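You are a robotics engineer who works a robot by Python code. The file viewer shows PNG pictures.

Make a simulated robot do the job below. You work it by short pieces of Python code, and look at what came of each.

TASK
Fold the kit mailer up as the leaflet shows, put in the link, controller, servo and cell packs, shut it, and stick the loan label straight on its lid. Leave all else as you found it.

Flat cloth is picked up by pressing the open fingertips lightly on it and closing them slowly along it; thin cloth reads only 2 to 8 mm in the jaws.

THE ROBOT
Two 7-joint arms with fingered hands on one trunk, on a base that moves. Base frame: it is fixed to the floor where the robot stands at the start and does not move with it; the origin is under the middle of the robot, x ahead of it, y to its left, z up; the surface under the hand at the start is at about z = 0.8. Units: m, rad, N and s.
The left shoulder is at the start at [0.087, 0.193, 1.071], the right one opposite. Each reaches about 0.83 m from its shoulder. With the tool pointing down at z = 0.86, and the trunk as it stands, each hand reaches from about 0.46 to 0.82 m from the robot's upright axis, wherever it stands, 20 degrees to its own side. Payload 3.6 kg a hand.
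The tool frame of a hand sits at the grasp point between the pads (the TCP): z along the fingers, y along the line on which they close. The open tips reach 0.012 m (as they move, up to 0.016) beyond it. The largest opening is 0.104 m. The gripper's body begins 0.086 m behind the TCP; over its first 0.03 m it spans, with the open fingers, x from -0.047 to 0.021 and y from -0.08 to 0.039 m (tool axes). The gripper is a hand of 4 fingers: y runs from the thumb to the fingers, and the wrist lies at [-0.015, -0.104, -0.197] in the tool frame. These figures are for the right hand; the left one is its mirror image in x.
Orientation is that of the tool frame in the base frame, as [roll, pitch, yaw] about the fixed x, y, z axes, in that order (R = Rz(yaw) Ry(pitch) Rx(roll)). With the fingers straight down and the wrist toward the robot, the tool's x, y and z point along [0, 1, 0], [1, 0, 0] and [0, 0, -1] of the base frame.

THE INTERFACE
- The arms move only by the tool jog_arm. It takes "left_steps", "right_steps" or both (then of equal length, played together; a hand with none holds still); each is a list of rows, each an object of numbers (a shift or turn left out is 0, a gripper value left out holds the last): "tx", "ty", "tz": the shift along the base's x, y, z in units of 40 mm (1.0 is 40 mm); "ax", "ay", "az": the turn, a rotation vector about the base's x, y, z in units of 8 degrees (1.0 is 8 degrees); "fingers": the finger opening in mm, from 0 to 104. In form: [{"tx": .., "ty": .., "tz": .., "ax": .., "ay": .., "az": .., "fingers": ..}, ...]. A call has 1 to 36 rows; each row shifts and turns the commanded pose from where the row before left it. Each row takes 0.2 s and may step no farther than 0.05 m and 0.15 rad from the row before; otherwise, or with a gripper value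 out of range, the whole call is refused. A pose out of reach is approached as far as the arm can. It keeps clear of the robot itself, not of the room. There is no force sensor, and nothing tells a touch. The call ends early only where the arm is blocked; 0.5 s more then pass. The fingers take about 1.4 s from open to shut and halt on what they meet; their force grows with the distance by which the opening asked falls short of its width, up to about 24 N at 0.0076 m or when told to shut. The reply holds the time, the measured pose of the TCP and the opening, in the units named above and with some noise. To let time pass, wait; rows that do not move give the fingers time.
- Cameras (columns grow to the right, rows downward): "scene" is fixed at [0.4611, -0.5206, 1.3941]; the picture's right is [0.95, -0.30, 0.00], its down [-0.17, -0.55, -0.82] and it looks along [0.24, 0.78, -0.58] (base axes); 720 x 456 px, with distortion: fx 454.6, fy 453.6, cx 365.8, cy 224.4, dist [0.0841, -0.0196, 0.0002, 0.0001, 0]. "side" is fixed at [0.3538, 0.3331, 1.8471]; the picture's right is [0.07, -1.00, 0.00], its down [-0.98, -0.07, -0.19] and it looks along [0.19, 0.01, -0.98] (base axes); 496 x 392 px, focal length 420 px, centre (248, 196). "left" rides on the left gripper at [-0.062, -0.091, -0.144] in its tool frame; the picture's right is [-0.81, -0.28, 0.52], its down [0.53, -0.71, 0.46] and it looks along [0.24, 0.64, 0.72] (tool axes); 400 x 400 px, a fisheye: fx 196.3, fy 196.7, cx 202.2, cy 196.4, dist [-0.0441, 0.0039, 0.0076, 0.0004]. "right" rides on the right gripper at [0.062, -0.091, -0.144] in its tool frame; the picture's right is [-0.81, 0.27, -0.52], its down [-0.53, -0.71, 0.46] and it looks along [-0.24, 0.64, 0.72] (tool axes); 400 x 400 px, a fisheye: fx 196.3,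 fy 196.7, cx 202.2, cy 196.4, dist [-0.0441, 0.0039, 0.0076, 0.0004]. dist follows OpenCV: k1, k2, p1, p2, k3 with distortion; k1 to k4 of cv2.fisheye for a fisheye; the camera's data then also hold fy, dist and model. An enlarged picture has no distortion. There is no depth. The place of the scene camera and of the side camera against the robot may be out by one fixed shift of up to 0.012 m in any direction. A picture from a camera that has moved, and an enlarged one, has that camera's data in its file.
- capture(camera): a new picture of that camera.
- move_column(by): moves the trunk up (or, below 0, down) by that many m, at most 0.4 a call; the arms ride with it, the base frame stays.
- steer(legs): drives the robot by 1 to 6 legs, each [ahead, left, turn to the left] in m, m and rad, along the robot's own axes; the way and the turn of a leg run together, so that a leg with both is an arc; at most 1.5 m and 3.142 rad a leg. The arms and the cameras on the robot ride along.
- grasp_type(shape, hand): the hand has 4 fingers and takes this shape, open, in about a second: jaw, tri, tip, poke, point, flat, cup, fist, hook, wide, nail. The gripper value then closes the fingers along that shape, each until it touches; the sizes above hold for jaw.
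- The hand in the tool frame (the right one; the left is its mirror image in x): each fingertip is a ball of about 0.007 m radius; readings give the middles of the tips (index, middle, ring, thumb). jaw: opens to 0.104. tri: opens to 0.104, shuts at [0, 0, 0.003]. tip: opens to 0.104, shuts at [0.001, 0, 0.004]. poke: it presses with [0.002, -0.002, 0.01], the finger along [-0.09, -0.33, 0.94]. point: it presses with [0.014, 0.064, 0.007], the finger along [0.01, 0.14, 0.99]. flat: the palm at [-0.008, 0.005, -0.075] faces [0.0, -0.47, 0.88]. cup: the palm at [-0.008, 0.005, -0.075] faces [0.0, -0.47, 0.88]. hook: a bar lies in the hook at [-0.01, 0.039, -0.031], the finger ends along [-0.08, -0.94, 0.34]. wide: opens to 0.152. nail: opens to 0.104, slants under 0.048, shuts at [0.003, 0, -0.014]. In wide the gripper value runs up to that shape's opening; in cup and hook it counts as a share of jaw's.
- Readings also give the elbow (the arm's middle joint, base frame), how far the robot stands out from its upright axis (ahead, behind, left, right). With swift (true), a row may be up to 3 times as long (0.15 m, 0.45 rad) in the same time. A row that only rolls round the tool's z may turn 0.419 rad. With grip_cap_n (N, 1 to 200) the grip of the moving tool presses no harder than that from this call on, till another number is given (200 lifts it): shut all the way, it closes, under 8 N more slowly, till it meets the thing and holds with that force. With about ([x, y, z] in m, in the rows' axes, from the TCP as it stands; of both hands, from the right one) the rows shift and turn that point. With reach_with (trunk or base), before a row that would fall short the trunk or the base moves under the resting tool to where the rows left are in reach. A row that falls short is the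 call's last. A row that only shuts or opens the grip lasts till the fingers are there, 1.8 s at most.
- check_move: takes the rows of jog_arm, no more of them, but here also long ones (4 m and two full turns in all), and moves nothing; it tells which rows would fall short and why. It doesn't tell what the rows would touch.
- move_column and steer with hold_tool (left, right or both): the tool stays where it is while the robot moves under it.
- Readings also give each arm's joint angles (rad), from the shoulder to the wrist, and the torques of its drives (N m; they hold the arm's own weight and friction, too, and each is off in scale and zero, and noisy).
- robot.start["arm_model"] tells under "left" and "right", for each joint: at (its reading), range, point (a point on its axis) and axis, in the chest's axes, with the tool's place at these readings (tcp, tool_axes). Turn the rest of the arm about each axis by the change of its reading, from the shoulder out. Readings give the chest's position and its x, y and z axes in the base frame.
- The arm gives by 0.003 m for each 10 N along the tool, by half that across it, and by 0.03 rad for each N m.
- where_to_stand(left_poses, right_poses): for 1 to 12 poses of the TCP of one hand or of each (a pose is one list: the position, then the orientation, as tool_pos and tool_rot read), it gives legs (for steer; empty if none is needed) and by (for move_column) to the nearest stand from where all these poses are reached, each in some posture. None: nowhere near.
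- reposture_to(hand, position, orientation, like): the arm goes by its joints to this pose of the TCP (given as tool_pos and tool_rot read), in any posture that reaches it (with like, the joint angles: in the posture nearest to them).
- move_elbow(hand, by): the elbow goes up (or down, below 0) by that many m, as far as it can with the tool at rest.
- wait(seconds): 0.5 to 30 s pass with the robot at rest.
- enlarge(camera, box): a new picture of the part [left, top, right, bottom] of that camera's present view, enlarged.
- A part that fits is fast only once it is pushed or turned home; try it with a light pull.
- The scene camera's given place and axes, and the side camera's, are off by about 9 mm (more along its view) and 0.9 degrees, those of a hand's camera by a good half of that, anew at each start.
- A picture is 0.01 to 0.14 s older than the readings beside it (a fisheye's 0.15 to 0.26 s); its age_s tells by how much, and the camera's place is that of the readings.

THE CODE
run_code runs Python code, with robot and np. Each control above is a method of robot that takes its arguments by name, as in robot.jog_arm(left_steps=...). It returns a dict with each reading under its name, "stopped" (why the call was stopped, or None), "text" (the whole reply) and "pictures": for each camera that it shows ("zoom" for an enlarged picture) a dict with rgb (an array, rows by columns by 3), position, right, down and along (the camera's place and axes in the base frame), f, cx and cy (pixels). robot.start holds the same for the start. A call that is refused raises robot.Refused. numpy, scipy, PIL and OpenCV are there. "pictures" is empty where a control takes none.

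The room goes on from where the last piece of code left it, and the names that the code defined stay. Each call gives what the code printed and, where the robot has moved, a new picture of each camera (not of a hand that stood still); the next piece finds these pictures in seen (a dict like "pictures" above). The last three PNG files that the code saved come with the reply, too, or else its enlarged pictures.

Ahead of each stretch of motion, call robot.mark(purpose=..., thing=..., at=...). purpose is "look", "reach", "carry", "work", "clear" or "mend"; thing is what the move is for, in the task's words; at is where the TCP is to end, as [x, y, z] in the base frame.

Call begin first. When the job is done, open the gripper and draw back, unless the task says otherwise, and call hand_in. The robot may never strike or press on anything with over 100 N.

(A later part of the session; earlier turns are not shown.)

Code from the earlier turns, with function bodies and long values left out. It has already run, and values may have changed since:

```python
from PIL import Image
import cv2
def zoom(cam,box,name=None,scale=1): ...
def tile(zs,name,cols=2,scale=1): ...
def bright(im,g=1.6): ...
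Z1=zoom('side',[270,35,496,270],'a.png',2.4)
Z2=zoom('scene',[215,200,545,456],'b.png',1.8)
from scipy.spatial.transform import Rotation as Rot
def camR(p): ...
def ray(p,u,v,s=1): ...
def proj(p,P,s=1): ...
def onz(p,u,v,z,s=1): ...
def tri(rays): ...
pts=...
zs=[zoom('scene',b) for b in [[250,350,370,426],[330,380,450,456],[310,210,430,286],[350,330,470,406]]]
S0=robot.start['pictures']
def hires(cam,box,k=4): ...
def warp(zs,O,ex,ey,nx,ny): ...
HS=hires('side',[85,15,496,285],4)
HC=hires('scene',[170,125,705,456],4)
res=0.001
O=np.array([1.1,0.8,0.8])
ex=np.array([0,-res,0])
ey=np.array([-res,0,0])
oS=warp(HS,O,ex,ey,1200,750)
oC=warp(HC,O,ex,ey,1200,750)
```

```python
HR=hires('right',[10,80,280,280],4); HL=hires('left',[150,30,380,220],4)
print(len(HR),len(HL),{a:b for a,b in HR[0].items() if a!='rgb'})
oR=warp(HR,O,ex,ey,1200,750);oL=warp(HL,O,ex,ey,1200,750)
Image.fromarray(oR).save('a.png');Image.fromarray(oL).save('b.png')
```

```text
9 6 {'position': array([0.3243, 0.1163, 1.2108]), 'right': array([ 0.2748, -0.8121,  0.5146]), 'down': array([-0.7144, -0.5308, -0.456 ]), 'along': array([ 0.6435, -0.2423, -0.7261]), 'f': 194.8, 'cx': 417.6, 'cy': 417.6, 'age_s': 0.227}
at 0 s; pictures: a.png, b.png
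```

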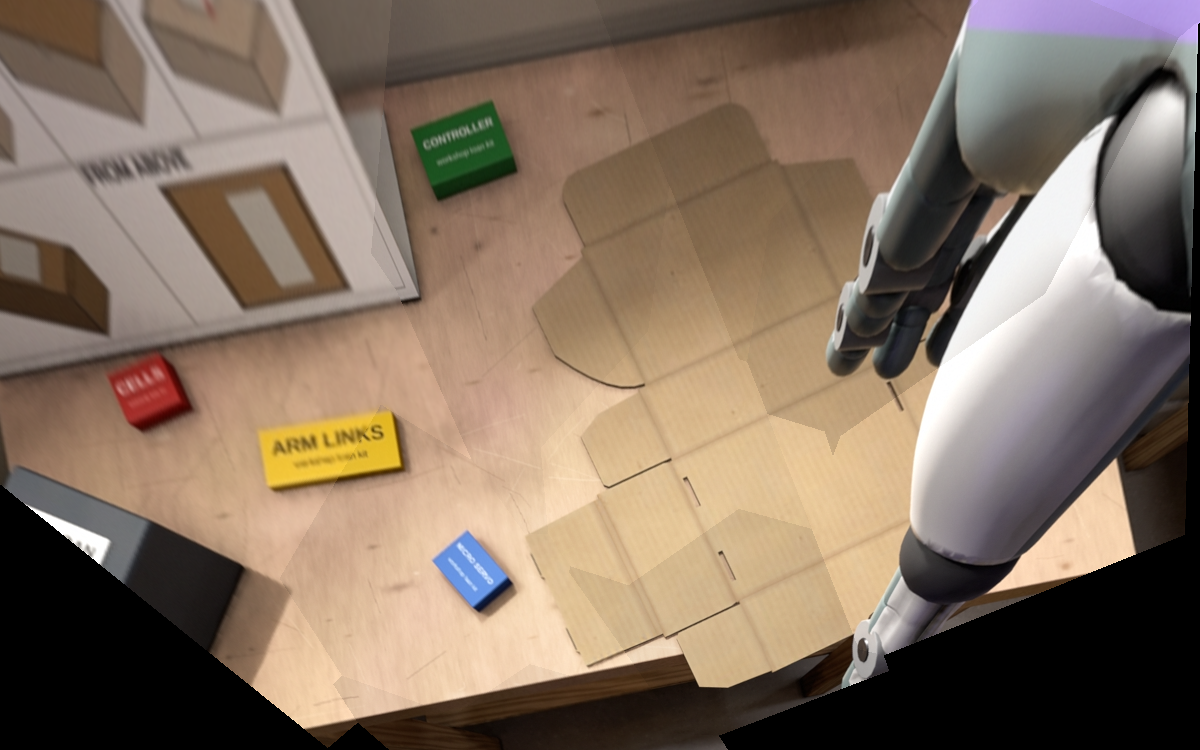

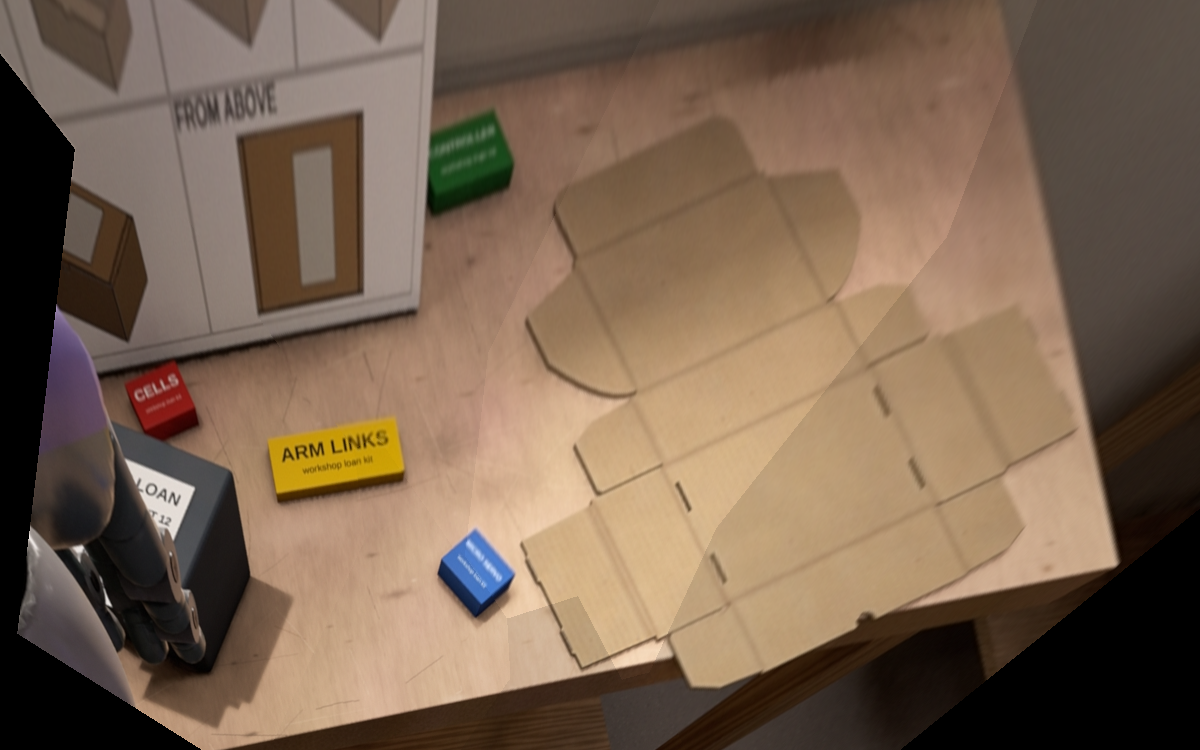

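```python
def hp(im):
    g=np.log(cv2.cvtColor(im,cv2.COLOR_RGB2GRAY).astype(np.float32)+5)
    return cv2.GaussianBlur(g,(0,0),1.2)-cv2.GaussianBlur(g,(0,0),6)
mask=np.zeros((750,1200),np.uint8)
cv2.fillPoly(mask,[np.array([(415,100),(800,35),(830,55),(1000,10),(1065,280),(950,290),(940,260),(890,255),(890,150),(790,150),(750,95),(560,180),(575,250),(530,310),(560,380),(620,400),(580,440),(595,490),(530,530),(585,655),(330,700),(320,590),(150,500),(70,530),(45,400),(450,320)])],1)
for c in [((140,365),(228,448)),((278,412),(432,503)),((450,528),(537,618)),((422,113),(537,216))]: cv2.rectangle(mask,c[0],c[1],0,-1)
me=cv2.erode(mask,np.ones((37,37),np.uint8))
hS=hp(oS)
cands=cv2.goodFeaturesToTrack(hS,150,0.01,18,mask=me,blockSize=15)[:,0].astype(int)
def match(hA,hB,x,y,r=20,s=38):
    if y-r-s<0 or x-r-s<0 or y+r+s+1>hB.shape[0] or x+r+s+1>hB.shape[1]: return None
    T=hA[y-r:y+r+1,x-r:x+r+1];W=hB[y-r-s:y+r+s+1,x-r-s:x+r+s+1]
    m=cv2.matchTemplate(W,T,cv2.TM_CCOEFF_NORMED);_,v,_,(i,j)=cv2.minMaxLoc(m)
    if i in(0,2*s) or j in (0,2*s): return None
    dx=0.5*(m[j,i-1]-m[j,i+1])/(m[j,i-1]-2*m[j,i]+m[j,i+1]);dy=0.5*(m[j-1,i]-m[j+1,i])/(m[j-1,i]-2*m[j,i]+m[j+1,i])
    return x+i-s+dx,y+j-s+dy,v
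M={}
for nm,o_ in (('scene',oC),('right',oR),('left',oL)):
    h=hp(o_);L=[]
    for x,y in cands:
        m=match(hS,h,x,y)
        if m and m[2]>0.55: L.append((x,y,m[0],m[1]))
    L=np.array(L);Hh,inl=cv2.findHomography(L[:,:2],L[:,2:],cv2.RANSAC,1.2)
    M[nm]=L[inl[:,0]>0];print(nm,len(L),len(M[nm]),M[nm][:,:2].min(0),M[nm][:,:2].max(0))
def Rm(rpy): return Rot.from_euler('xyz',rpy).as_matrix()
def tips(r,h): return np.array(r[h+'_tool_pos'])+np.array(r[h+'_fingertips'])@Rm(r[h+'_tool_rot']).T
def zoomat(cam,P,k=6):
    W,H=(720,456) if cam=='scene' else ((496,392) if cam=='side' else (400,400))
    p=S0[cam] if cam in('scene','side') else LASTP[cam]
    u,v=proj(p,P)[0];w,h=W/k,H/k
    x=min(max(u-w/2,0),W-w);y=min(max(v-h/2,0),H-h)
    return zoom(cam,[x,y,x+w,y+h])
LASTP=dict(S0)
def dots(z,P,col=(255,0,0),rad=None):
    im=z['rgb'].copy() if isinstance(z,dict) else z
    for p_,uv in zip(np.atleast_2d(P),proj(z,P)):
        if abs(uv).max()>5000: continue
        rr=2 if rad is None else int(round(rad*z['f']/((p_-z['position'])@z['along'])))
        cv2.circle(im,(int(round(uv[0])),int(round(uv[1]))),abs(rr),col,1)
    return im
tR=tips(robot.start,'right');tL=tips(robot.start,'left')
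F0=[zoomat('scene',tR[1]),zoomat('side',tR[1]),zoomat('side',tL[1]),zoomat('side',tR[3])]
tile([dots(z,np.r_[tR,tL],rad=0.007) for z in F0],'a.png',2)
F1=[zoomat('right',tR[1],5),zoomat('right',tR[3],5),zoomat('left',tL[1],5),zoomat('left',tL[3],5),zoomat('right',tL[1],6),zoomat('left',tR[1],6)]
tile([dots(z,np.r_[tR,tL],rad=0.007) for z in F1],'b.png',3)
```

```text
scene 127 121 [203.  69.] [1034.  659.]
right 112 109 [74. 64.] [905. 659.]
left 122 116 [248.  64.] [1034.  659.]
at 0 s; pictures: a.png, b.png
```

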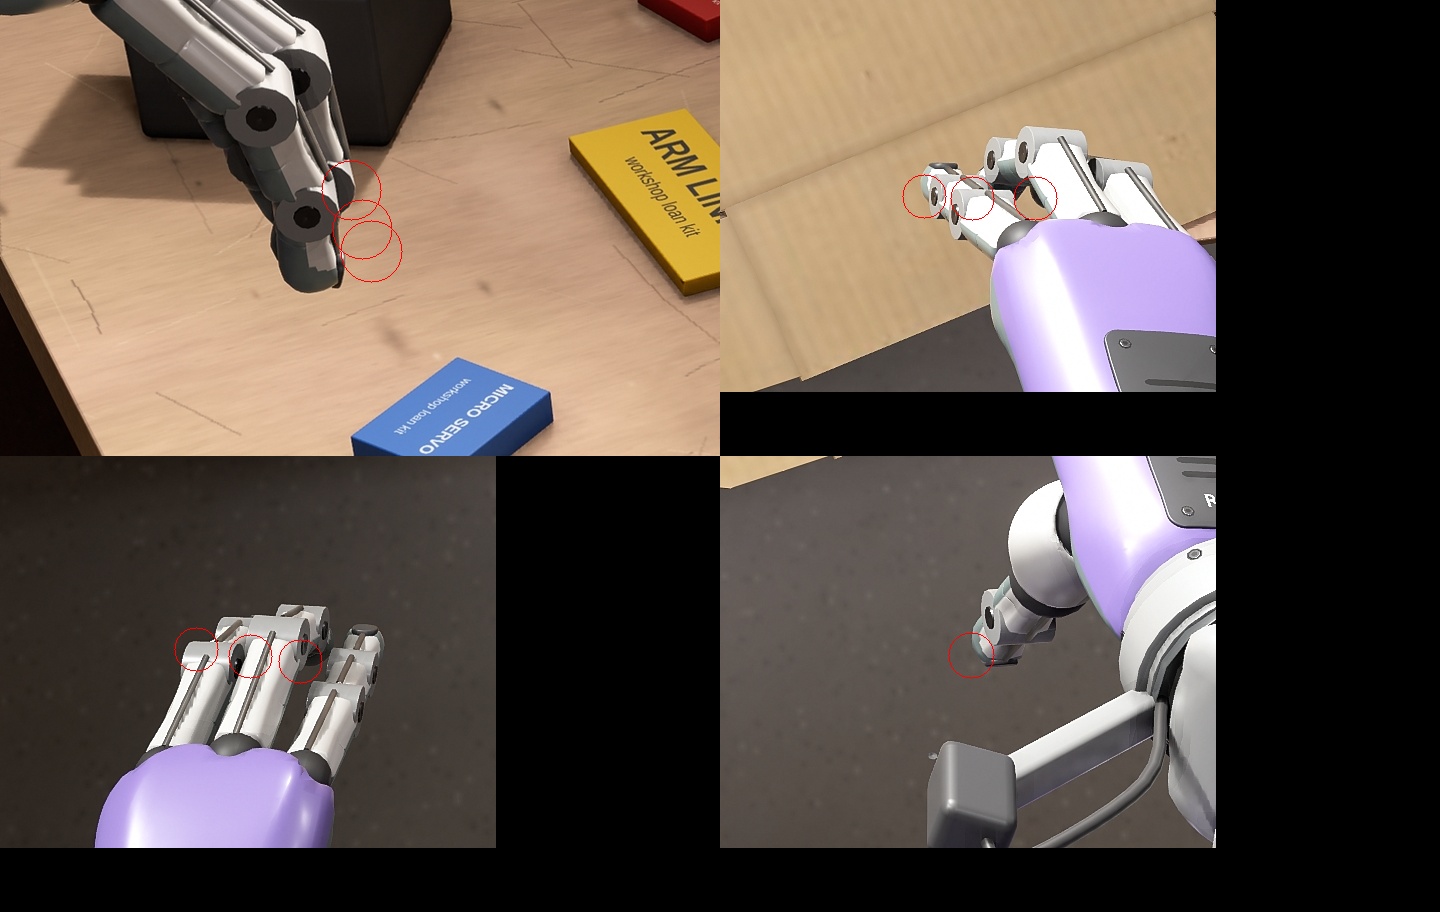

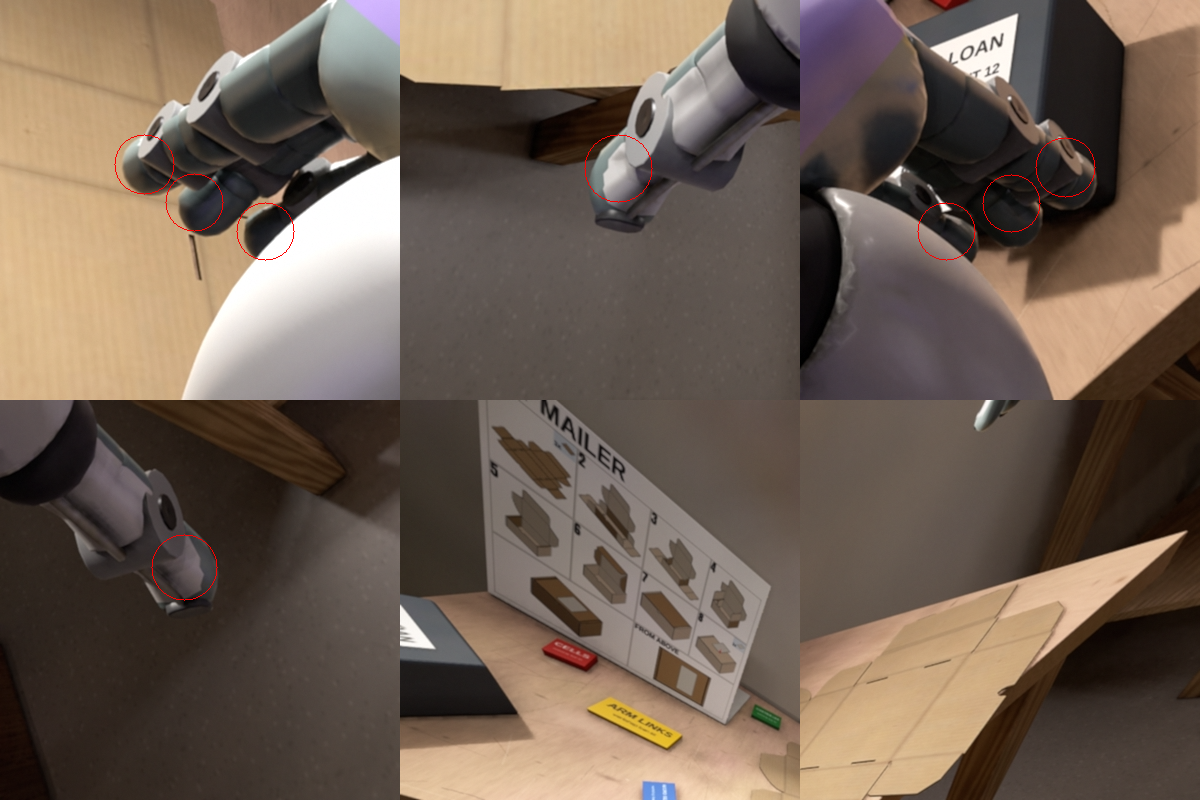

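```python
from scipy.optimize import least_squares
CAMS=['side','scene','right','left']
CAL={c:np.zeros(6) for c in CAMS}
def fixp(p,c):
    """corrected copy; correction in the camera's own axes"""
    q=dict(p);R=camR(p).T;k=CAL[c]
    U,_,Vt=np.linalg.svd(R);R=U@Vt
    q['position']=np.array(p['position'])+R@k[:3];R2=R@Rot.from_rotvec(k[3:]).as_matrix()
    q['right'],q['down'],q['along']=R2.T
    return q
def pose(p):
    R=camR(p).T;U,_,Vt=np.linalg.svd(R);return np.array(p['position'],float),U@Vt
def dcam(p,P):
    o,R=pose(p);d=(np.atleast_2d(P)-o)@R;return d/np.linalg.norm(d,axis=1,keepdims=True)
def o2P(xy): return O+xy[:,:1]*ex+xy[:,1:2]*ey
# pair observations on the table plane: (camA,poseA,dirsA,camB,poseB,dirsB,sigma)
PAIR=[('side',pose(S0['side']),dcam(S0['side'],o2P(M[c][:,:2])),c,pose(S0[c]),dcam(S0[c],o2P(M[c][:,2:])),0.002 if c=='scene' else 0.004) for c in M]
KN=[]
def known(cam,z,u,v,P,s=0.0012):
    o,d=ray(z,u,v);KN.append((cam,pose(z),pose(z)[1].T@d,np.array(P),s))
known('scene',F0[0],306,260,tR[2]);known('side',F0[1],220,183,tR[0]);known('side',F0[2],363,192,tL[0]);known('side',F0[3],276,187,tR[3])
for i,uv in enumerate([(148,167),(206,208),(272,232)]): known('right',F1[0],*uv,tR[i])
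known('right',F1[1],222,195,tR[3],0.002)
for i,uv in enumerate([(270,182),(213,219),(150,240)]): known('left',F1[2],*uv,tL[i])
known('left',F1[3],183,182,tL[3],0.002)
def wray(k,ps,d):
    o,R=ps;return o+R@k[:3],d@(R@Rot.from_rotvec(k[3:]).as_matrix()).T
def solve(zprior=(0.8,0.01)):
    def f(x):
        K={c:x[6*i:6*i+6] for i,c in enumerate(CAMS)};zt=x[24];r=[]
        for c in CAMS:
            s=np.array([.01,.01,.012,.01,.01,.01]) if c in('side','scene') else np.array([.003,.003,.004,.006,.006,.006])
            r+=list(K[c]/s)
        r.append((zt-zprior[0])/zprior[1])
        for a,pa,da,b,pb,db,s in PAIR:
            o,d=wray(K[a],pa,da);A=o+d*((zt-o[2])/d[:,2:]);o,d=wray(K[b],pb,db);B=o+d*((zt-o[2])/d[:,2:])
            r+=list((A-B)[:,:2].ravel()/s)
        for c,ps,d,P,s in KN:
            o,dd=wray(K[c],ps,d);r+=list(np.cross(P-o,dd)/s)
        return np.array(r)
    sol=least_squares(f,np.r_[np.concatenate([CAL[c] for c in CAMS]),0.8],x_scale=0.01)
    x=sol.x
    for i,c in enumerate(CAMS): CAL[c]=x[6*i:6*i+6];print(c,CAL[c])
    C=np.linalg.inv(sol.jac.T@sol.jac);print('zt',x[24],np.sqrt(C[24,24]))
    r=sol.fun[25:];n=0
    for p in PAIR: m=2*len(p[2]);print(p[0],p[3],'rms mm',round(1000*p[6]*np.sqrt(np.mean(r[n:n+m]**2)),2));n+=m
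    print([(k[0],round(1000*k[4]*float(np.linalg.norm(r[n+3*i:n+3*i+3])),1)) for i,k in enumerate(KN)])
    return x[24]
ZT=solve()
for k,(a,b) in pts.items():
    P,e=tri([ray(fixp(Z1,'side'),*a,2.4),ray(fixp(Z2,'scene'),*b,1.8)]);print(k,P,e)
```

```text
side [-0.0075 -0.0011 -0.02   -0.0002 -0.0065  0.0074]
scene [ 0.0008 -0.0061 -0.0011 -0.008   0.0211  0.0062]
right [-0.0022 -0.0001  0.0032  0.0036  0.0036 -0.0069]
left [-0.0006 -0.0023 -0.0033  0.0043  0.0013  0.0001]
zt 0.7998379224338036 0.0013428487201723924
side scene rms mm 0.27
side right rms mm 0.33
side left rms mm 0.42
[('scene', 0.2), ('side', 2.1), ('side', 0.7), ('side', 1.3), ('right', 0.8), ('right', 1.2), ('right', 0.9), ('right', 2.7), ('left', 0.7), ('left', 0.5), ('left', 1.0), ('left', 1.8)]
BL [0.6399 0.1302 0.8021] [0.0007, 0.0007]
BR [ 0.7411 -0.0796  0.8022] [0.0006, 0.0006]
FL [0.4989 0.0626 0.8024] [0.0002, 0.0002]
FR [ 0.5998 -0.1477  0.8017] [0.0, 0.0]
hL [0.7138 0.1579 0.8015] [0.0001, 0.0001]
hR [ 0.807  -0.0413  0.8037] [0.0002, 0.0002]
tL [0.8509 0.2177 0.8   ] [0.0014, 0.0014]
tR [0.9381 0.026  0.8032] [0.0001, 0.0001]
LinB [0.5623 0.2723 0.8027] [0.0, 0.0]
LinF [0.4355 0.2096 0.8024] [0.0001, 0.0001]
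RinB [ 0.8029 -0.23    0.8031] [0.0, 0.0]
fwL [0.4307 0.0287 0.801 ] [0.0003, 0.0003]
fwR [ 0.5321 -0.1794  0.801 ] [0.0003, 0.0003]
wingL [0.7892 0.2679 0.8021] [0.0007, 0.0007]
wingR [ 0.9417 -0.0491  0.8017] [0.0004, 0.0004]
at 0 s; pictures: none, as the robot has not moved
```

```python
B4={k:tri([ray(fixp(Z1,'side'),*pts[k][0],2.4),ray(fixp(Z2,'scene'),*pts[k][1],1.8)])[0] for k in('BL','BR','FL','FR')}
C0=sum(B4.values())/4;C0[2]=0.8
uu=(B4['BR']+B4['FR']-B4['BL']-B4['FL']);uu[2]=0;uu/=np.linalg.norm(uu)
# box frame: a to the right, b to the back, z up
TH0=np.arctan2(uu[1],uu[0]);print(C0,np.degrees(TH0))
def frame(C,th):
    return np.array(C,float),np.array([[np.cos(th),-np.sin(th),0],[np.sin(th),np.cos(th),0],[0,0,1]])
BOX=frame(C0,TH0)
def b2w(p,F=None):
    F=F or BOX;return F[0]+np.array(p,float)@F[1].T
def w2b(p,F=None):
    F=F or BOX;return (np.array(p,float)-F[0])@F[1]
def boxortho(zs,cam,a0,a1,b0,b1,z,res=0.0005,grid=0.02,F=None):
    F=F or BOX
    im=warp([fixp(q,cam) for q in zs],b2w([a0,b1,z],F),F[1][:,0]*res,-F[1][:,1]*res,int((a1-a0)/res),int((b1-b0)/res))
    if grid:
        for a in np.arange(np.ceil(a0/grid-1e-9)*grid,a1,grid):
            x=int(round((a-a0)/res))
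            cv2.putText(im,str(int(round(a*1000))),(x-12,12),0,0.35,(255,255,0),1)
            for b in np.arange(np.ceil(b0/grid-1e-9)*grid,b1,grid):
                y=int(round((b1-b)/res));cv2.drawMarker(im,(x,y),(0,0,255),cv2.MARKER_CROSS,5,1)
        for b in np.arange(np.ceil(b0/grid-1e-9)*grid,b1,grid):
            cv2.putText(im,str(int(round(b*1000))),(0,int(round((b1-b)/res))+4),0,0.35,(255,255,0),1)
    return im
Image.fromarray(boxortho(HS,'side',-0.32,0.32,-0.2,0.42,0.0025)).save('a.png')
Image.fromarray(boxortho(HC,'scene',-0.32,0.32,-0.2,0.42,0.0025)).save('b.png')
```

```text
[ 0.6199 -0.0086  0.8   ] -64.31807803491198
at 0 s; pictures: a.png, b.png
```

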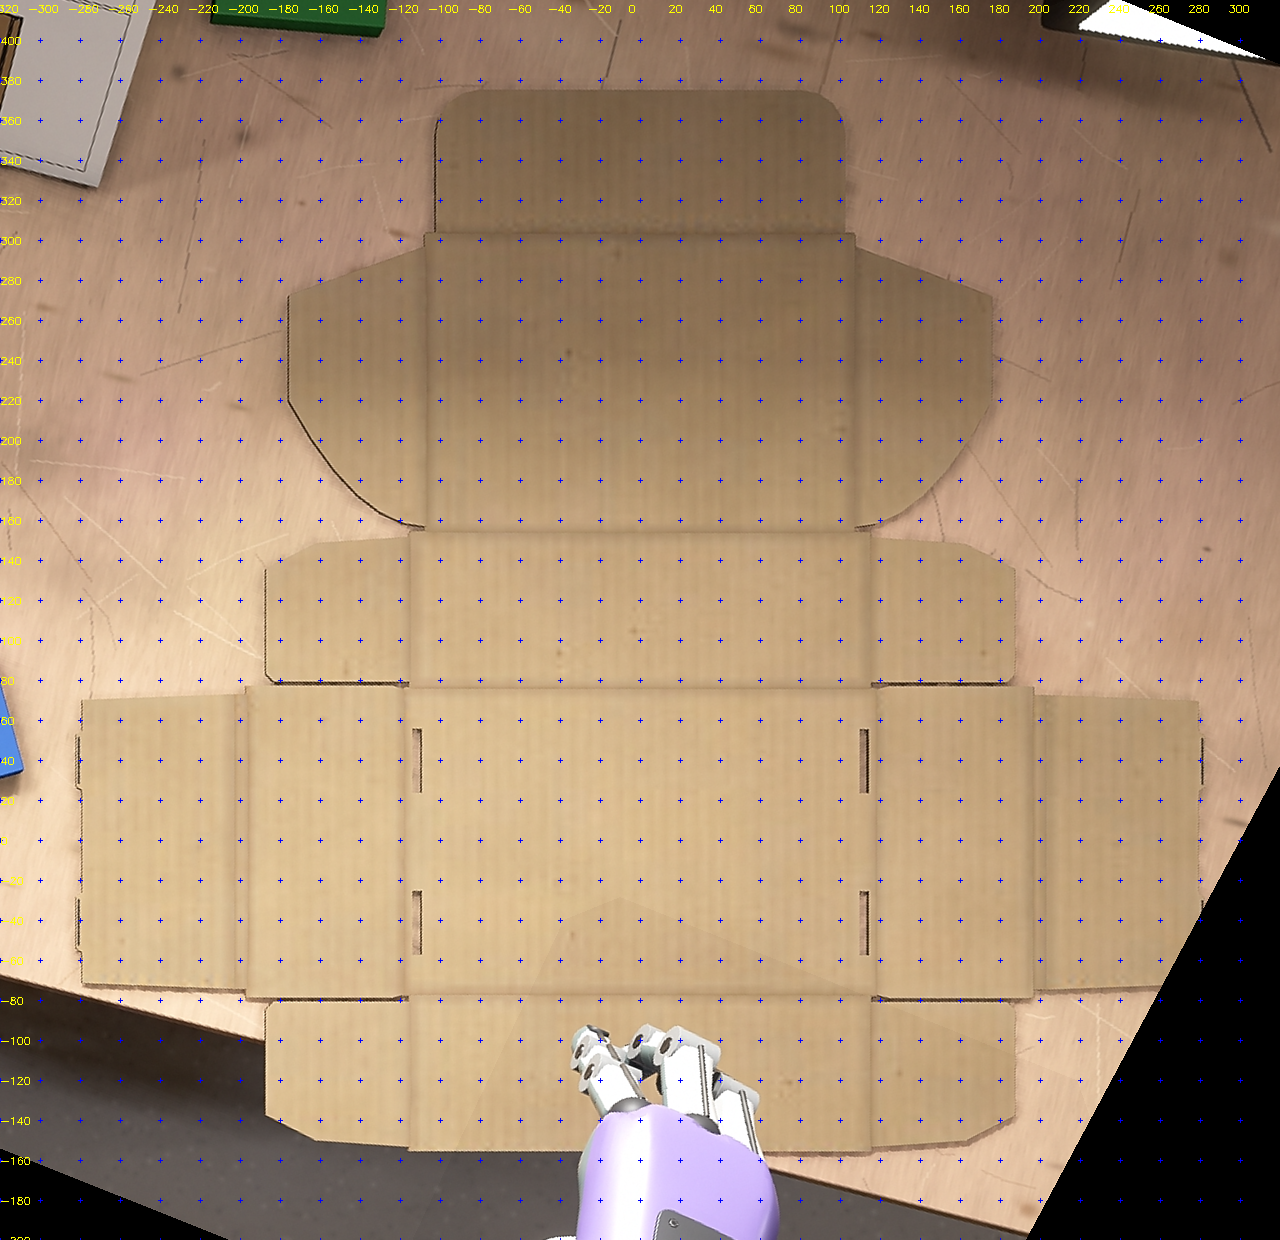

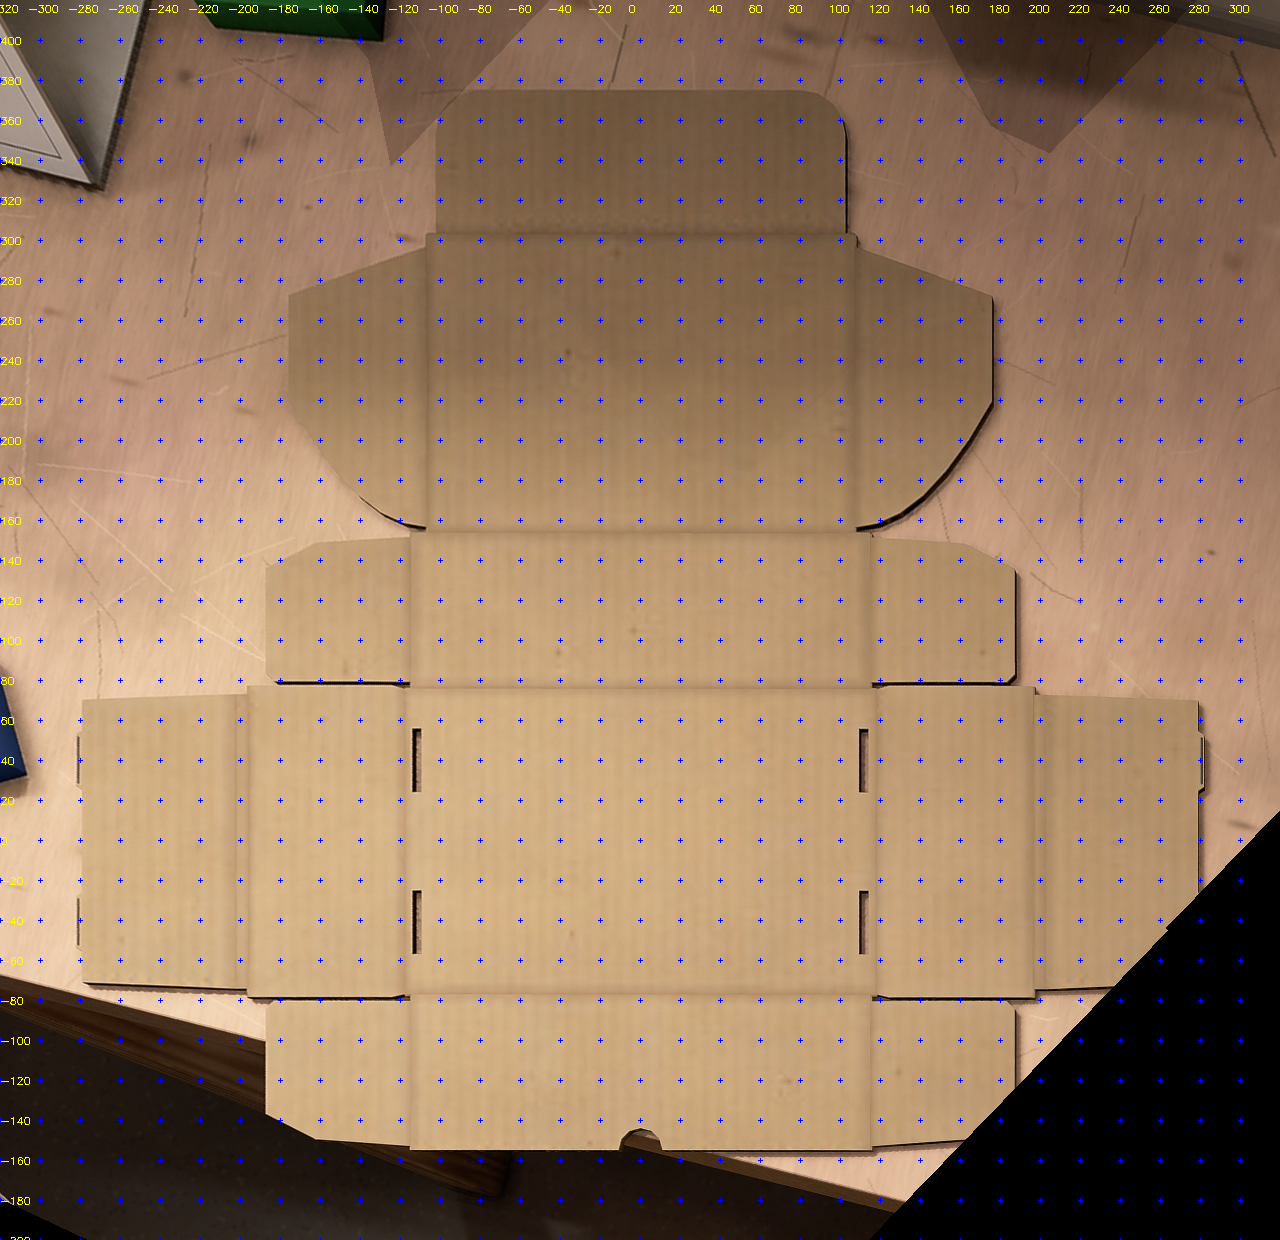

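```python
AM=robot.start['arm_model']
def chest(r): return np.array(r['chest position']),np.array(r['chest axes']).T
def fk(h,q,ch):
    m=AM[h];R=np.eye(3);t=np.zeros(3);P=[];A=[]
    for i in range(7):
        p=R@np.array(m['point'][i])+t;a=R@np.array(m['axis'][i]);a/=np.linalg.norm(a);P.append(p);A.append(a)
        Q=Rot.from_rotvec(a*(q[i]-m['at'][i])).as_matrix();R=Q@R;t=Q@(t-p)+p
    c,Rc=ch
    return c+Rc@(R@np.array(m['tcp'])+t),Rc@R@np.array(m['tool_axes']).T,c+np.array(P)@Rc.T,np.array(A)@Rc.T
ST=robot.start
for h in('left','right'):
    p,R,P,A=fk(h,ST[h+'_joint angles'],chest(ST));print(p,Rot.from_matrix(R).as_euler('xyz'));print((P-p)@R,(A@R)[-1])
def ik(h,p,R,q0,ch,it=60,cen=0.03):
    q=np.array(q0,float);rg=np.array(AM[h]['range']);mid=rg.mean(1);hw=(rg[:,1]-rg[:,0])/2
    for n in range(it):
        pp,RR,P,A=fk(h,q,ch)
        e=np.r_[p-pp,0.3*Rot.from_matrix(R@RR.T).as_rotvec()]
        J=np.r_[np.cross(A,pp-P).T,0.3*A.T]
        Ji=J.T@np.linalg.inv(J@J.T+1e-4*np.eye(6))
        g=-((q-mid)/hw)**5*(cen*10 if n<it-8 else 0)
        dq=Ji@e+(np.eye(7)-Ji@J)@g
        dq*=min(1,0.3/np.abs(dq).max()) if np.abs(dq).max()>0 else 1
        q=np.clip(q+dq,rg[:,0]+.02,rg[:,1]-.02)
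    return q,np.linalg.norm(e),np.min(hw-np.abs(q-mid)),P
# table edges
def o2w(cam,x,y,z=0.8):
    P=O+x*ex+y*ey;d=dcam(S0[cam],P)[0];o,dd=wray(CAL[cam],pose(S0[cam]),d);return o+dd*(z-o[2])/dd[2]
im=warp([fixp(q,'side') for q in HS],O,ex,ey,1200,750)
im2=warp([fixp(q,'left') for q in HL],O,ex,ey,1200,750)
g=cv2.cvtColor(im,cv2.COLOR_RGB2GRAY).astype(float)
E=[]
for x in list(range(330,660,20))+list(range(1010,1070,10)):
    y0=int(745-(x-220)*0.205);col=g[y0-25:min(y0+25,749),x];d=np.diff(col);j=np.argmin(d);E.append(O+x*ex+(y0-25+j+0.5)*ey)
E=np.array(E);k=np.polyfit(E[:,1],E[:,0],1);print(k,np.degrees(np.arctan(-k[0])),np.abs(np.polyval(k,E[:,1])-E[:,0]).max())
TYAW=np.arctan(-k[0]);TE=np.array([k[1],0,0.8]);TN=np.array([np.cos(TYAW),np.sin(TYAW),0]);TA=np.array([np.sin(TYAW),-np.cos(TYAW),0])
print('corner',o2w('left',1117,565),'centre inside by',(C0-TE)@TN,(C0-TE)@TA,(o2w('left',1117,565)-TE)@TA)
```

```text
[0.2012 0.5376 1.0112] [-3.141   0.0009  1.5708]
[[-0.4128 -0.1145 -0.0592]
 [-0.3448 -0.1145 -0.0592]
 [-0.2748 -0.1731 -0.0386]
 [-0.0937 -0.2951 -0.0085]
 [-0.0408 -0.2418 -0.0694]
 [ 0.015  -0.1044 -0.1973]
 [ 0.015  -0.0713 -0.1534]] [-0.     -0.6019 -0.7986]
[0.4168 0.0551 1.0679] [ 3.1414 -0.0013  1.57  ]
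[[-0.1797 -0.3299 -0.0032]
 [-0.2477 -0.3298 -0.0033]
 [-0.2704 -0.2484 -0.0436]
 [-0.2958 -0.0555 -0.1469]
 [-0.2029 -0.0545 -0.1733]
 [-0.015  -0.1044 -0.1972]
 [-0.015  -0.0713 -0.1533]] [0.0001 0.6018 0.7986]
[-0.205   0.4723] 11.583235871703538 0.000499518926149467
corner [ 0.5412 -0.3353  0.8   ] centre inside by 0.14286268585214953 0.03807796118854548 0.34228403468835966
at 0 s; pictures: none, as the robot has not moved
```

```python
def Rx(d): return Rot.from_euler('x',d,degrees=True).as_matrix()
def Ry(d): return Rot.from_euler('y',d,degrees=True).as_matrix()
def Rz(d): return Rot.from_euler('z',d,degrees=True).as_matrix()
RD=np.array([[-1,0,0],[0,1,0],[0,0,-1.]]).T
def ori(psi=0,phi=0,rho=0,F=None):
    """box-frame heading psi (0=+b, + to left), tilt phi (tool z toward heading), lean rho (about heading, + = fingers point left)"""
    F=F or BOX;return F[1]@Rz(psi)@Ry(rho)@Rx(phi)@RD
def oriyz(y,z,F=None):
    F=F or BOX;z=np.array(z,float);z/=np.linalg.norm(z);y=np.array(y,float);y-=z*(y@z);y/=np.linalg.norm(y)
    return F[1]@np.array([np.cross(y,z),y,z]).T
TGT=frame(TE+0.0415*TN+0.025*TA,TYAW-np.pi/2);print(TGT[0])
rng=np.random.default_rng(0)
def test(h,p,R,ch=None,q0=None,n=1,name=''):
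    ch=ch or chest(ST);out=[]
    seeds=[q0 if q0 is not None else ST[h+'_joint angles']]+[rng.uniform(*np.array(AM[h]['range']).T) for _ in range(n-1)]
    for s in seeds:
        q,e,m,P=ik(h,np.array(p),R,s,ch);out.append((e>1e-3,-m,e,q,P))
    out.sort(key=lambda t:(t[0],t[1] if not t[0] else t[2]));_,m,e,q,P=out[0]
    print(name,h,'err %.3f marg %.2f'%(e,-m),q.round(2),'elb',P[3].round(2),'wr',P[5].round(2));return q
mm=lambda *a: np.array(a,float)/1000
F=TGT
test('right',b2w(mm(-5,-27,10)),ori(0),name='pin0')
test('right',b2w(mm(-5,-27,10),F),ori(0,F=F),name='pin1')
test('right',b2w(mm(-5,-27,10),F),ori(0,14,F=F),name='rock')
for ang in(0,45,90,130):
    y=[0,np.sin(np.radians(ang)),-np.cos(np.radians(ang))]
    test('left',b2w(mm(-110,76+80*np.cos(np.radians(ang)),70),F),oriyz(y,[1,0,-0.2],F),name='back%d'%ang,n=4)
test('left',b2w(mm(-110,130,40),F),ori(-90,70,F=F),name='palm down')
test('left',b2w(mm(-110,130,40),F),ori(-60,50,F=F),name='palm down')
test('right',b2w(mm(0,-110,20),F),ori(0,55,F=F),name='front',n=3)
test('right',b2w(mm(0,-110,20),F),ori(40,55,F=F),name='front',n=3)
test('right',b2w(mm(100,0,40),F),ori(90,0,F=F),name='side')
test('left',b2w(mm(-100,0,40),F),ori(-90,0,F=F),name='side')
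test('right',b2w(mm(250,-60,0),F),ori(45,60,F=F),name='flap')
test('left',b2w(mm(-250,-60,0),F),ori(-45,60,F=F),name='flap')
```

```text
[ 0.518  -0.0162  0.8   ]
pin0 right err 0.000 marg 0.72 [ 2.12  0.53 -1.71  1.7  -2.14  0.97 -2.22] elb [ 0.37 -0.33  1.05] wr [ 0.51 -0.07  1.01]
pin1 right err 0.000 marg 0.38 [ 2.12  0.57 -1.74  2.14 -2.36  1.34 -1.64] elb [ 0.36 -0.34  1.05] wr [ 0.39 -0.05  1.01]
rock right err 0.000 marg 0.12 [ 2.07  0.6  -1.83  2.27 -2.74  1.41 -1.46] elb [ 0.36 -0.34  1.04] wr [ 0.35 -0.06  0.98]
back0 left err 0.000 marg 0.67 [ 1.71  0.69 -0.93  1.22 -1.41  1.34 -1.  ] elb [0.32 0.37 0.97] wr [0.6  0.29 1.01]
back45 left err 0.000 marg 0.81 [ 1.43  0.9  -0.86  1.7  -1.75  0.77 -1.31] elb [0.26 0.42 0.94] wr [0.51 0.28 0.97]
back90 left err 0.000 marg 0.60 [ 1.74  1.12 -1.63  1.91 -1.28 -0.24 -2.29] elb [0.23 0.46 1.  ] wr [0.43 0.28 0.89]
back130 left err 0.000 marg 0.68 [ 0.8   0.87 -0.56  1.84 -0.01  0.41  1.76] elb [0.15 0.42 0.87] wr [0.41 0.29 0.83]
palm down left err 0.000 marg 0.35 [ 1.38  0.23  0.11  0.64  1.94 -1.65 -1.68] elb [0.32 0.27 0.88] wr [0.59 0.34 0.81]
palm down left err 0.000 marg 0.24 [-0.81  2.33  0.68  1.63  1.49  0.73  0.13] elb [0.31 0.41 1.09] wr [0.49 0.29 0.89]
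front right err 0.201 marg 0.02 [ 2.36 -0.38 -2.55  2.49 -2.79  1.99  0.05] elb [ 0.37 -0.06  1.1 ] wr [ 0.17 -0.04  0.9 ]
front right err 0.000 marg 0.12 [ 0.49  0.93 -0.58  2.3  -2.74 -0.04 -2.88] elb [ 0.09 -0.43  0.87] wr [ 0.28 -0.22  0.85]
side right err 0.380 marg 0.02 [ 1.71  0.5  -0.83  1.3  -1.52  1.64 -2.98] elb [ 0.35 -0.32  0.96] wr [ 0.6  -0.2   1.04]
side left err 0.000 marg 0.24 [-0.71  2.33  1.11  1.86  2.03 -0.69 -0.59] elb [0.32 0.4  1.12] wr [0.49 0.19 1.04]
flap right err 0.000 marg 0.28 [ 1.55  1.27 -1.67  1.43 -2.58 -1.1  -2.5 ] elb [ 0.18 -0.48  1.  ] wr [ 0.4  -0.47  0.81]
flap left err 0.000 marg 0.37 [ 0.11  0.12  0.51  2.14  1.93 -0.93 -1.45] elb [-0.04  0.24  0.79] wr [0.23 0.35 0.81]
at 0 s; pictures: none, as the robot has not moved
```

```python
LAST=dict(ST);LOG=[]
CMD={h:[np.array(ST[h+'_tool_pos']),Rm(ST[h+'_tool_rot']),104.] for h in('left','right')}
def meas(h,r=None):
    r=r or LAST;return np.array(r[h+'_tool_pos']),Rm(r[h+'_tool_rot'])
def W(p=None,R=None,w=None,v=0.04,a=0.13,n=None): return dict(p=p,R=R,w=w,v=v,a=a,n=n)
def plan(h,wps,start=None):
    p,R,w=start or CMD[h];seq=[]
    for wp in wps:
        p2=p if wp['p'] is None else np.array(wp['p'],float);R2=R if wp['R'] is None else wp['R'];w2=w if wp['w'] is None else wp['w']
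        rv=Rot.from_matrix(R2@R.T).as_rotvec()
        n=max(1,int(np.ceil(np.linalg.norm(p2-p)/wp['v']-1e-6)),int(np.ceil(np.linalg.norm(rv)/wp['a']-1e-6)),wp['n'] or 1)
        for i in range(1,n+1): seq.append((p+(p2-p)*i/n,Rot.from_rotvec(rv*i/n).as_matrix()@R,w+(w2-w)*i/n))
        p,R,w=p2,R2,w2
    return seq
def rows(h,seq):
    p,R,w=CMD[h];out=[]
    for p2,R2,w2 in seq:
        d=(p2-p)/0.04;rv=np.degrees(Rot.from_matrix(R2@R.T).as_rotvec())/8
        row=dict(tx=d[0],ty=d[1],tz=d[2],ax=rv[0],ay=rv[1],az=rv[2])
        if abs(w2-w)>1e-6: row['fingers']=w2
        out.append({k:round(float(v),5) for k,v in row.items()});p,R,w=p2,R2,w2
    return out
def took(r):
    global LAST
    LAST={**LAST,**r};LOG.append({k:v for k,v in r.items() if k!='pictures'})
    for k,p in (r.get('pictures') or {}).items(): LASTP[k]=p
def status(hs=('left','right')):
    for h in hs:
        p,R=meas(h);c=CMD[h]
        print(h,'box',(w2b(p)*1000).round(1),'err(box)',((p-c[0])@BOX[1]*1000).round(1),'rot err',np.degrees(Rot.from_matrix(R@c[1].T).as_rotvec()@BOX[1]).round(1),'w',LAST[h+'_grip_width'],'q',np.round(LAST[h+'_joint angles'],2))
    print('t',LAST['time'],'stopped',LAST['stopped'])
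def chk(L=None,R=None):
    kw={}
    sq={h:plan(h,w) for h,w in(('left',L),('right',R)) if w}
    n=max(len(s) for s in sq.values())
    for h,s in sq.items():
        s=s+[s[-1]]*(n-len(s));k=int(np.ceil(n/36));idx=list(range(n-1,-1,-k))[::-1]
        kw[h+'_steps']=rows(h,[s[i] for i in idx])
    r=robot.check_move(**kw);print(n,'rows:',r['text'][:900]);return r
def move(L=None,R=None,quiet=False,**kw0):
    sq={h:(w if isinstance(w[0],tuple) else plan(h,w)) for h,w in(('left',L),('right',R)) if w}
    n=max(len(s) for s in sq.values())
    for h in sq: sq[h]=sq[h]+[sq[h][-1]]*(n-len(sq[h]))
    for i in range(0,n,36):
        kw={h+'_steps':rows(h,s[i:i+36]) for h,s in sq.items()}
        r=robot.jog_arm(**kw,**kw0);took(r)
        for h,s in sq.items(): CMD[h]=list(s[i:i+36][-1])
        if r['stopped']:
            print('STOPPED',r['stopped'],r['text'][:400])
            for h in sq: CMD[h][0],CMD[h][1]=meas(h)
            break
    if not quiet: status(tuple(sq))
    return r
def mark(purpose,thing,at): robot.mark(purpose=purpose,thing=thing,at=[round(float(v),3) for v in at])
Rp=ori(0)
wp=[W(b2w(mm(-5,-35,60)),Rp,60),W(b2w(mm(-5,-27,17)),v=0.02)]
chk(R=wp+[W(b2w(mm(-5,-27,10))),W(b2w(mm(-5,-27,10),TGT),ori(0,F=TGT)),W(b2w(mm(-5,-27,10),TGT),ori(0,14,F=TGT))])
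mark('reach','kit mailer',wp[-1]['p'])
r=move(R=wp);print(r['text']);print(w2b(tips(LAST,'right'))*1000)
```

```text
16 rows: every row is in reach
right fingertips at the last pose, as now bent (base frame): [[0.545, 0.001, 0.821], [0.55, -0.016, 0.82], [0.552, -0.033, 0.824], [0.435, -0.028, 0.793]]
right box [ -4.7 -26.8  16.2] err(box) [ 0.3  0.2 -0.8] rot err [-0.  -0.1  0.1] w 0.059 q [ 2.08  0.54 -1.63  1.7  -2.15  1.02 -2.26]
t 2.5 stopped None
time: 2.5
left_tool_pos: [0.2011, 0.5374, 1.0113]
left_tool_rot: [3.141, 0.0, 1.57]
left_grip_width: 0.1034
left_shape: jaw
left_fingertips: [[-0.0054, 0.0583, 0.0031], [0.0109, 0.0588, 0.0034], [0.0278, 0.06, 0.0001], [-0.0002, -0.0592, 0.0017]]
left_joint angles: [-0.634, 0.845, 1.993, 1.951, 1.829, -1.669, -0.291]
left_joint torques: [-2.54, 3.55, 7.74, -0.13, 0.11, 0.76, -0.04]
left_elbow: [-0.0951, 0.4447, 1.0213]
right_tool_pos: [0.5938, -0.016, 0.8162]
right_tool_rot: [-3.141, 0.002, 2.02]
right_grip_width: 0.059
right_shape: jaw
right_fingertips: [[0.0058, 0.0375, 0.0031], [-0.0109, 0.0371, 0.0041], [-0.0267, 0.0378, -0.0001], [0.0005, -0.0372, 0.003]]
right_joint angles: [2.077, 0.536, -1.632, 1.703, -2.152, 1.019, -2.255]
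right_joint torques: [15.58, 0.27, 8.14, 0.55, -0.52, -0.39, 0.1]
right_elbow: [0.3682, -0.3297, 1.043]
right joints allow a turn about the tool's z of: [2.269, -0.349]
trunk travel left (down, up): [-0.3, 0.236]
robot x, y, heading: [-0.0021, 0.0006, -0.0]
stands out: [0.666, 0.284, 0.601, 0.39]
chest position: [0.0707, -0.0002, 1.0818]
chest axes: [[0.8269, 0.0, -0.5624], [0.0, 1.0, 0.0], [0.5624, 0.0, 0.8269]]
[[-10.5014  10.7421  13.0662]
 [  6.201   10.3577  12.0998]
 [ 21.9918  11.0755  16.331 ]
 [ -5.1293 -63.9526  13.2211]]
at 2 s; pictures: scene, right, side
```

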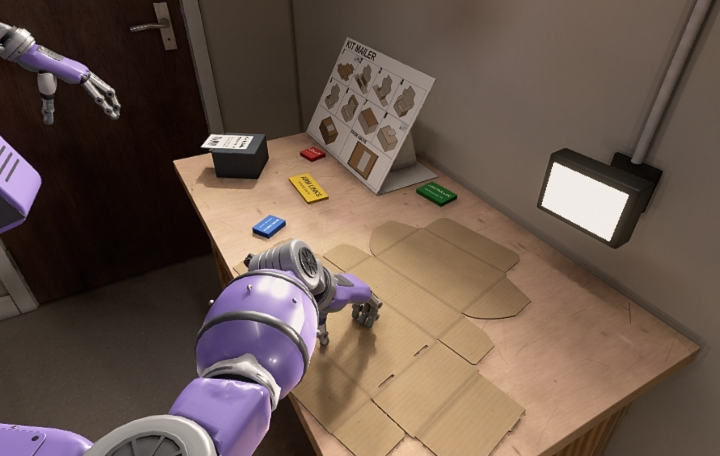

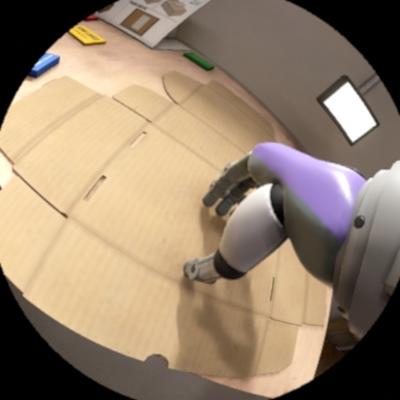

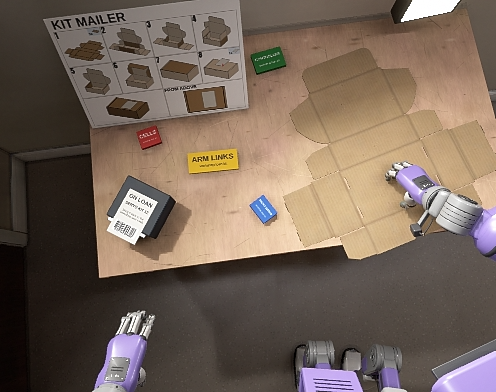

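```python
def view(cam,P,k=5):
    W_,H_=(720,456) if cam=='scene' else ((496,392) if cam=='side' else (400,400))
    if cam in('scene','side'): p=fixp(S0[cam],cam)
    else: p=fixp(robot.capture(camera=cam)['pictures'][cam],cam)
    u,v=proj(p,P)[0];w,h=W_/k,H_/k
    x=min(max(u-w/2,0),W_-w);y=min(max(v-h/2,0),H_-h)
    z=zoom(cam,[x,y,x+w,y+h]);q=fixp(z,cam);q['raw']=z;q['cam']=cam;return q
# blank model (mm, flat coordinates); angles in degrees
def panels(A):
    g=lambda k:A.get(k,0.)
    def hinge(p,ax,ang):
        T=np.eye(4);Q=Rot.from_rotvec(np.array(ax,float)*np.radians(ang)).as_matrix();p=np.array([p[0],p[1],1.]);T[:3,:3]=Q;T[:3,3]=p-Q@p;return T
    out={};I=np.eye(4)
    out['base']=(I,[(-118,-76.5),(118,-76.5),(118,76.5),(-118,76.5)])
    Tf=hinge((0,-76.5),(-1,0,0),g('front'));out['front']=(Tf,[(-115.5,-76.5),(-115.5,-155),(115.5,-155),(115.5,-76.5)])
    Tb=hinge((0,76.5),(1,0,0),g('back'));out['back']=(Tb,[(-115.5,76.5),(-115.5,154.5),(115.5,154.5),(115.5,76.5)])
    Tl=Tb@hinge((0,154.5),(1,0,0),g('lid'));out['lid']=(Tl,[(-107,154.5),(-107,303.5),(107,303.5),(107,154.5)])
    out['tuck']=(Tl@hinge((0,303.5),(1,0,0),g('tuck')),[(-102,303.5),(-102,356),(-96,370),(-82,375.5),(82,375.5),(96,370),(102,356),(102,303.5)])
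    for s,n in((-1,'L'),(1,'R')):
        m=lambda L:[(s*a,b) for a,b in L];ax=(0,-s,0)
        out['ef'+n]=(Tf@hinge((s*115.5,0),ax,g('ef'+n)),m([(115.5,-80),(184,-80),(188,-85),(188,-137),(163,-150),(115.5,-153)]))
        out['eb'+n]=(Tb@hinge((s*115.5,0),ax,g('eb'+n)),m([(115.5,79.5),(184,79.5),(188,84),(188,136),(163,148.5),(115.5,152)]))
        out['wing'+n]=(Tl@hinge((s*107,0),ax,g('wing'+n)),m([(107,157),(122,159),(141,172),(158,192),(176,220),(176,272),(107,297)]))
        To=hinge((s*118,0),ax,g('out'+n));out['out'+n]=(To,m([(118,-78),(197,-78),(197,77.5),(118,77.5)]))
        Ts=To@hinge((s*197,0),ax,g('in'+n)/2);Ti=Ts@hinge((s*203,0),ax,g('in'+n)/2)
        out['in'+n]=(Ti,m([(203,-73.5),(279,-71),(279,-54),(282.5,-53),(282.5,-27),(279,-26),(279,26),(282.5,27),(282.5,53),(279,54),(279,70.5),(203,73)]))
    return out
def ppt(A,name,a,b,z=2.,F=None):
    T=panels(A)[name][0];return b2w((T@np.array([a,b,z,1.]))[:3]/1000,F)
def polys(A,F=None):
    return {k:b2w(np.array([(T@np.array([a,b,2,1.]))[:3] for a,b in L])/1000,F) for k,(T,L) in panels(A).items()}
def overlay(z,A,F=None,col=(0,255,255),s=1,only=None,tipsof=()):
    im=z['rgb'].copy()
    if s!=1: im=cv2.resize(im,None,fx=s,fy=s,interpolation=cv2.INTER_CUBIC)
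    for k,P in polys(A,F).items():
        if only and k not in only: continue
        Q=np.concatenate([np.linspace(P[i],P[(i+1)%len(P)],8) for i in range(len(P))])
        if ((Q-z['position'])@z['along']).min()<0.01 and z.get('model')!='fisheye': continue
        cv2.polylines(im,[(proj(z,Q,s)*16).astype(np.int32)],True,col,1,cv2.LINE_AA,4)
    for h in tipsof:
        for p_ in tips(LAST,h):
            uv=proj(z,p_,s)[0];d=(p_-z['position'])@z['along']
            if d>0.02 and abs(uv).max()<5000: cv2.circle(im,tuple(int(round(v)) for v in uv),int(round(0.007*z['f']*s/d)),(255,0,0),1)
    return im
def save(im,n): Image.fromarray(im).save(n)
ANG={}
pR=meas('right')[0]
v1=view('scene',pR+[0,0,0.03],5);v2=view('side',pR+[0,0,0.03],5);v3=view('right',pR,2.5)
save(overlay(v1,ANG,s=1.7,tipsof=['right']),'a.png')
tile([overlay(v2,ANG,s=1.5,tipsof=['right']),overlay(v3,ANG,s=1.5,tipsof=['right'])],'b.png')
```

```text
at 2 s; pictures: a.png, b.png
```

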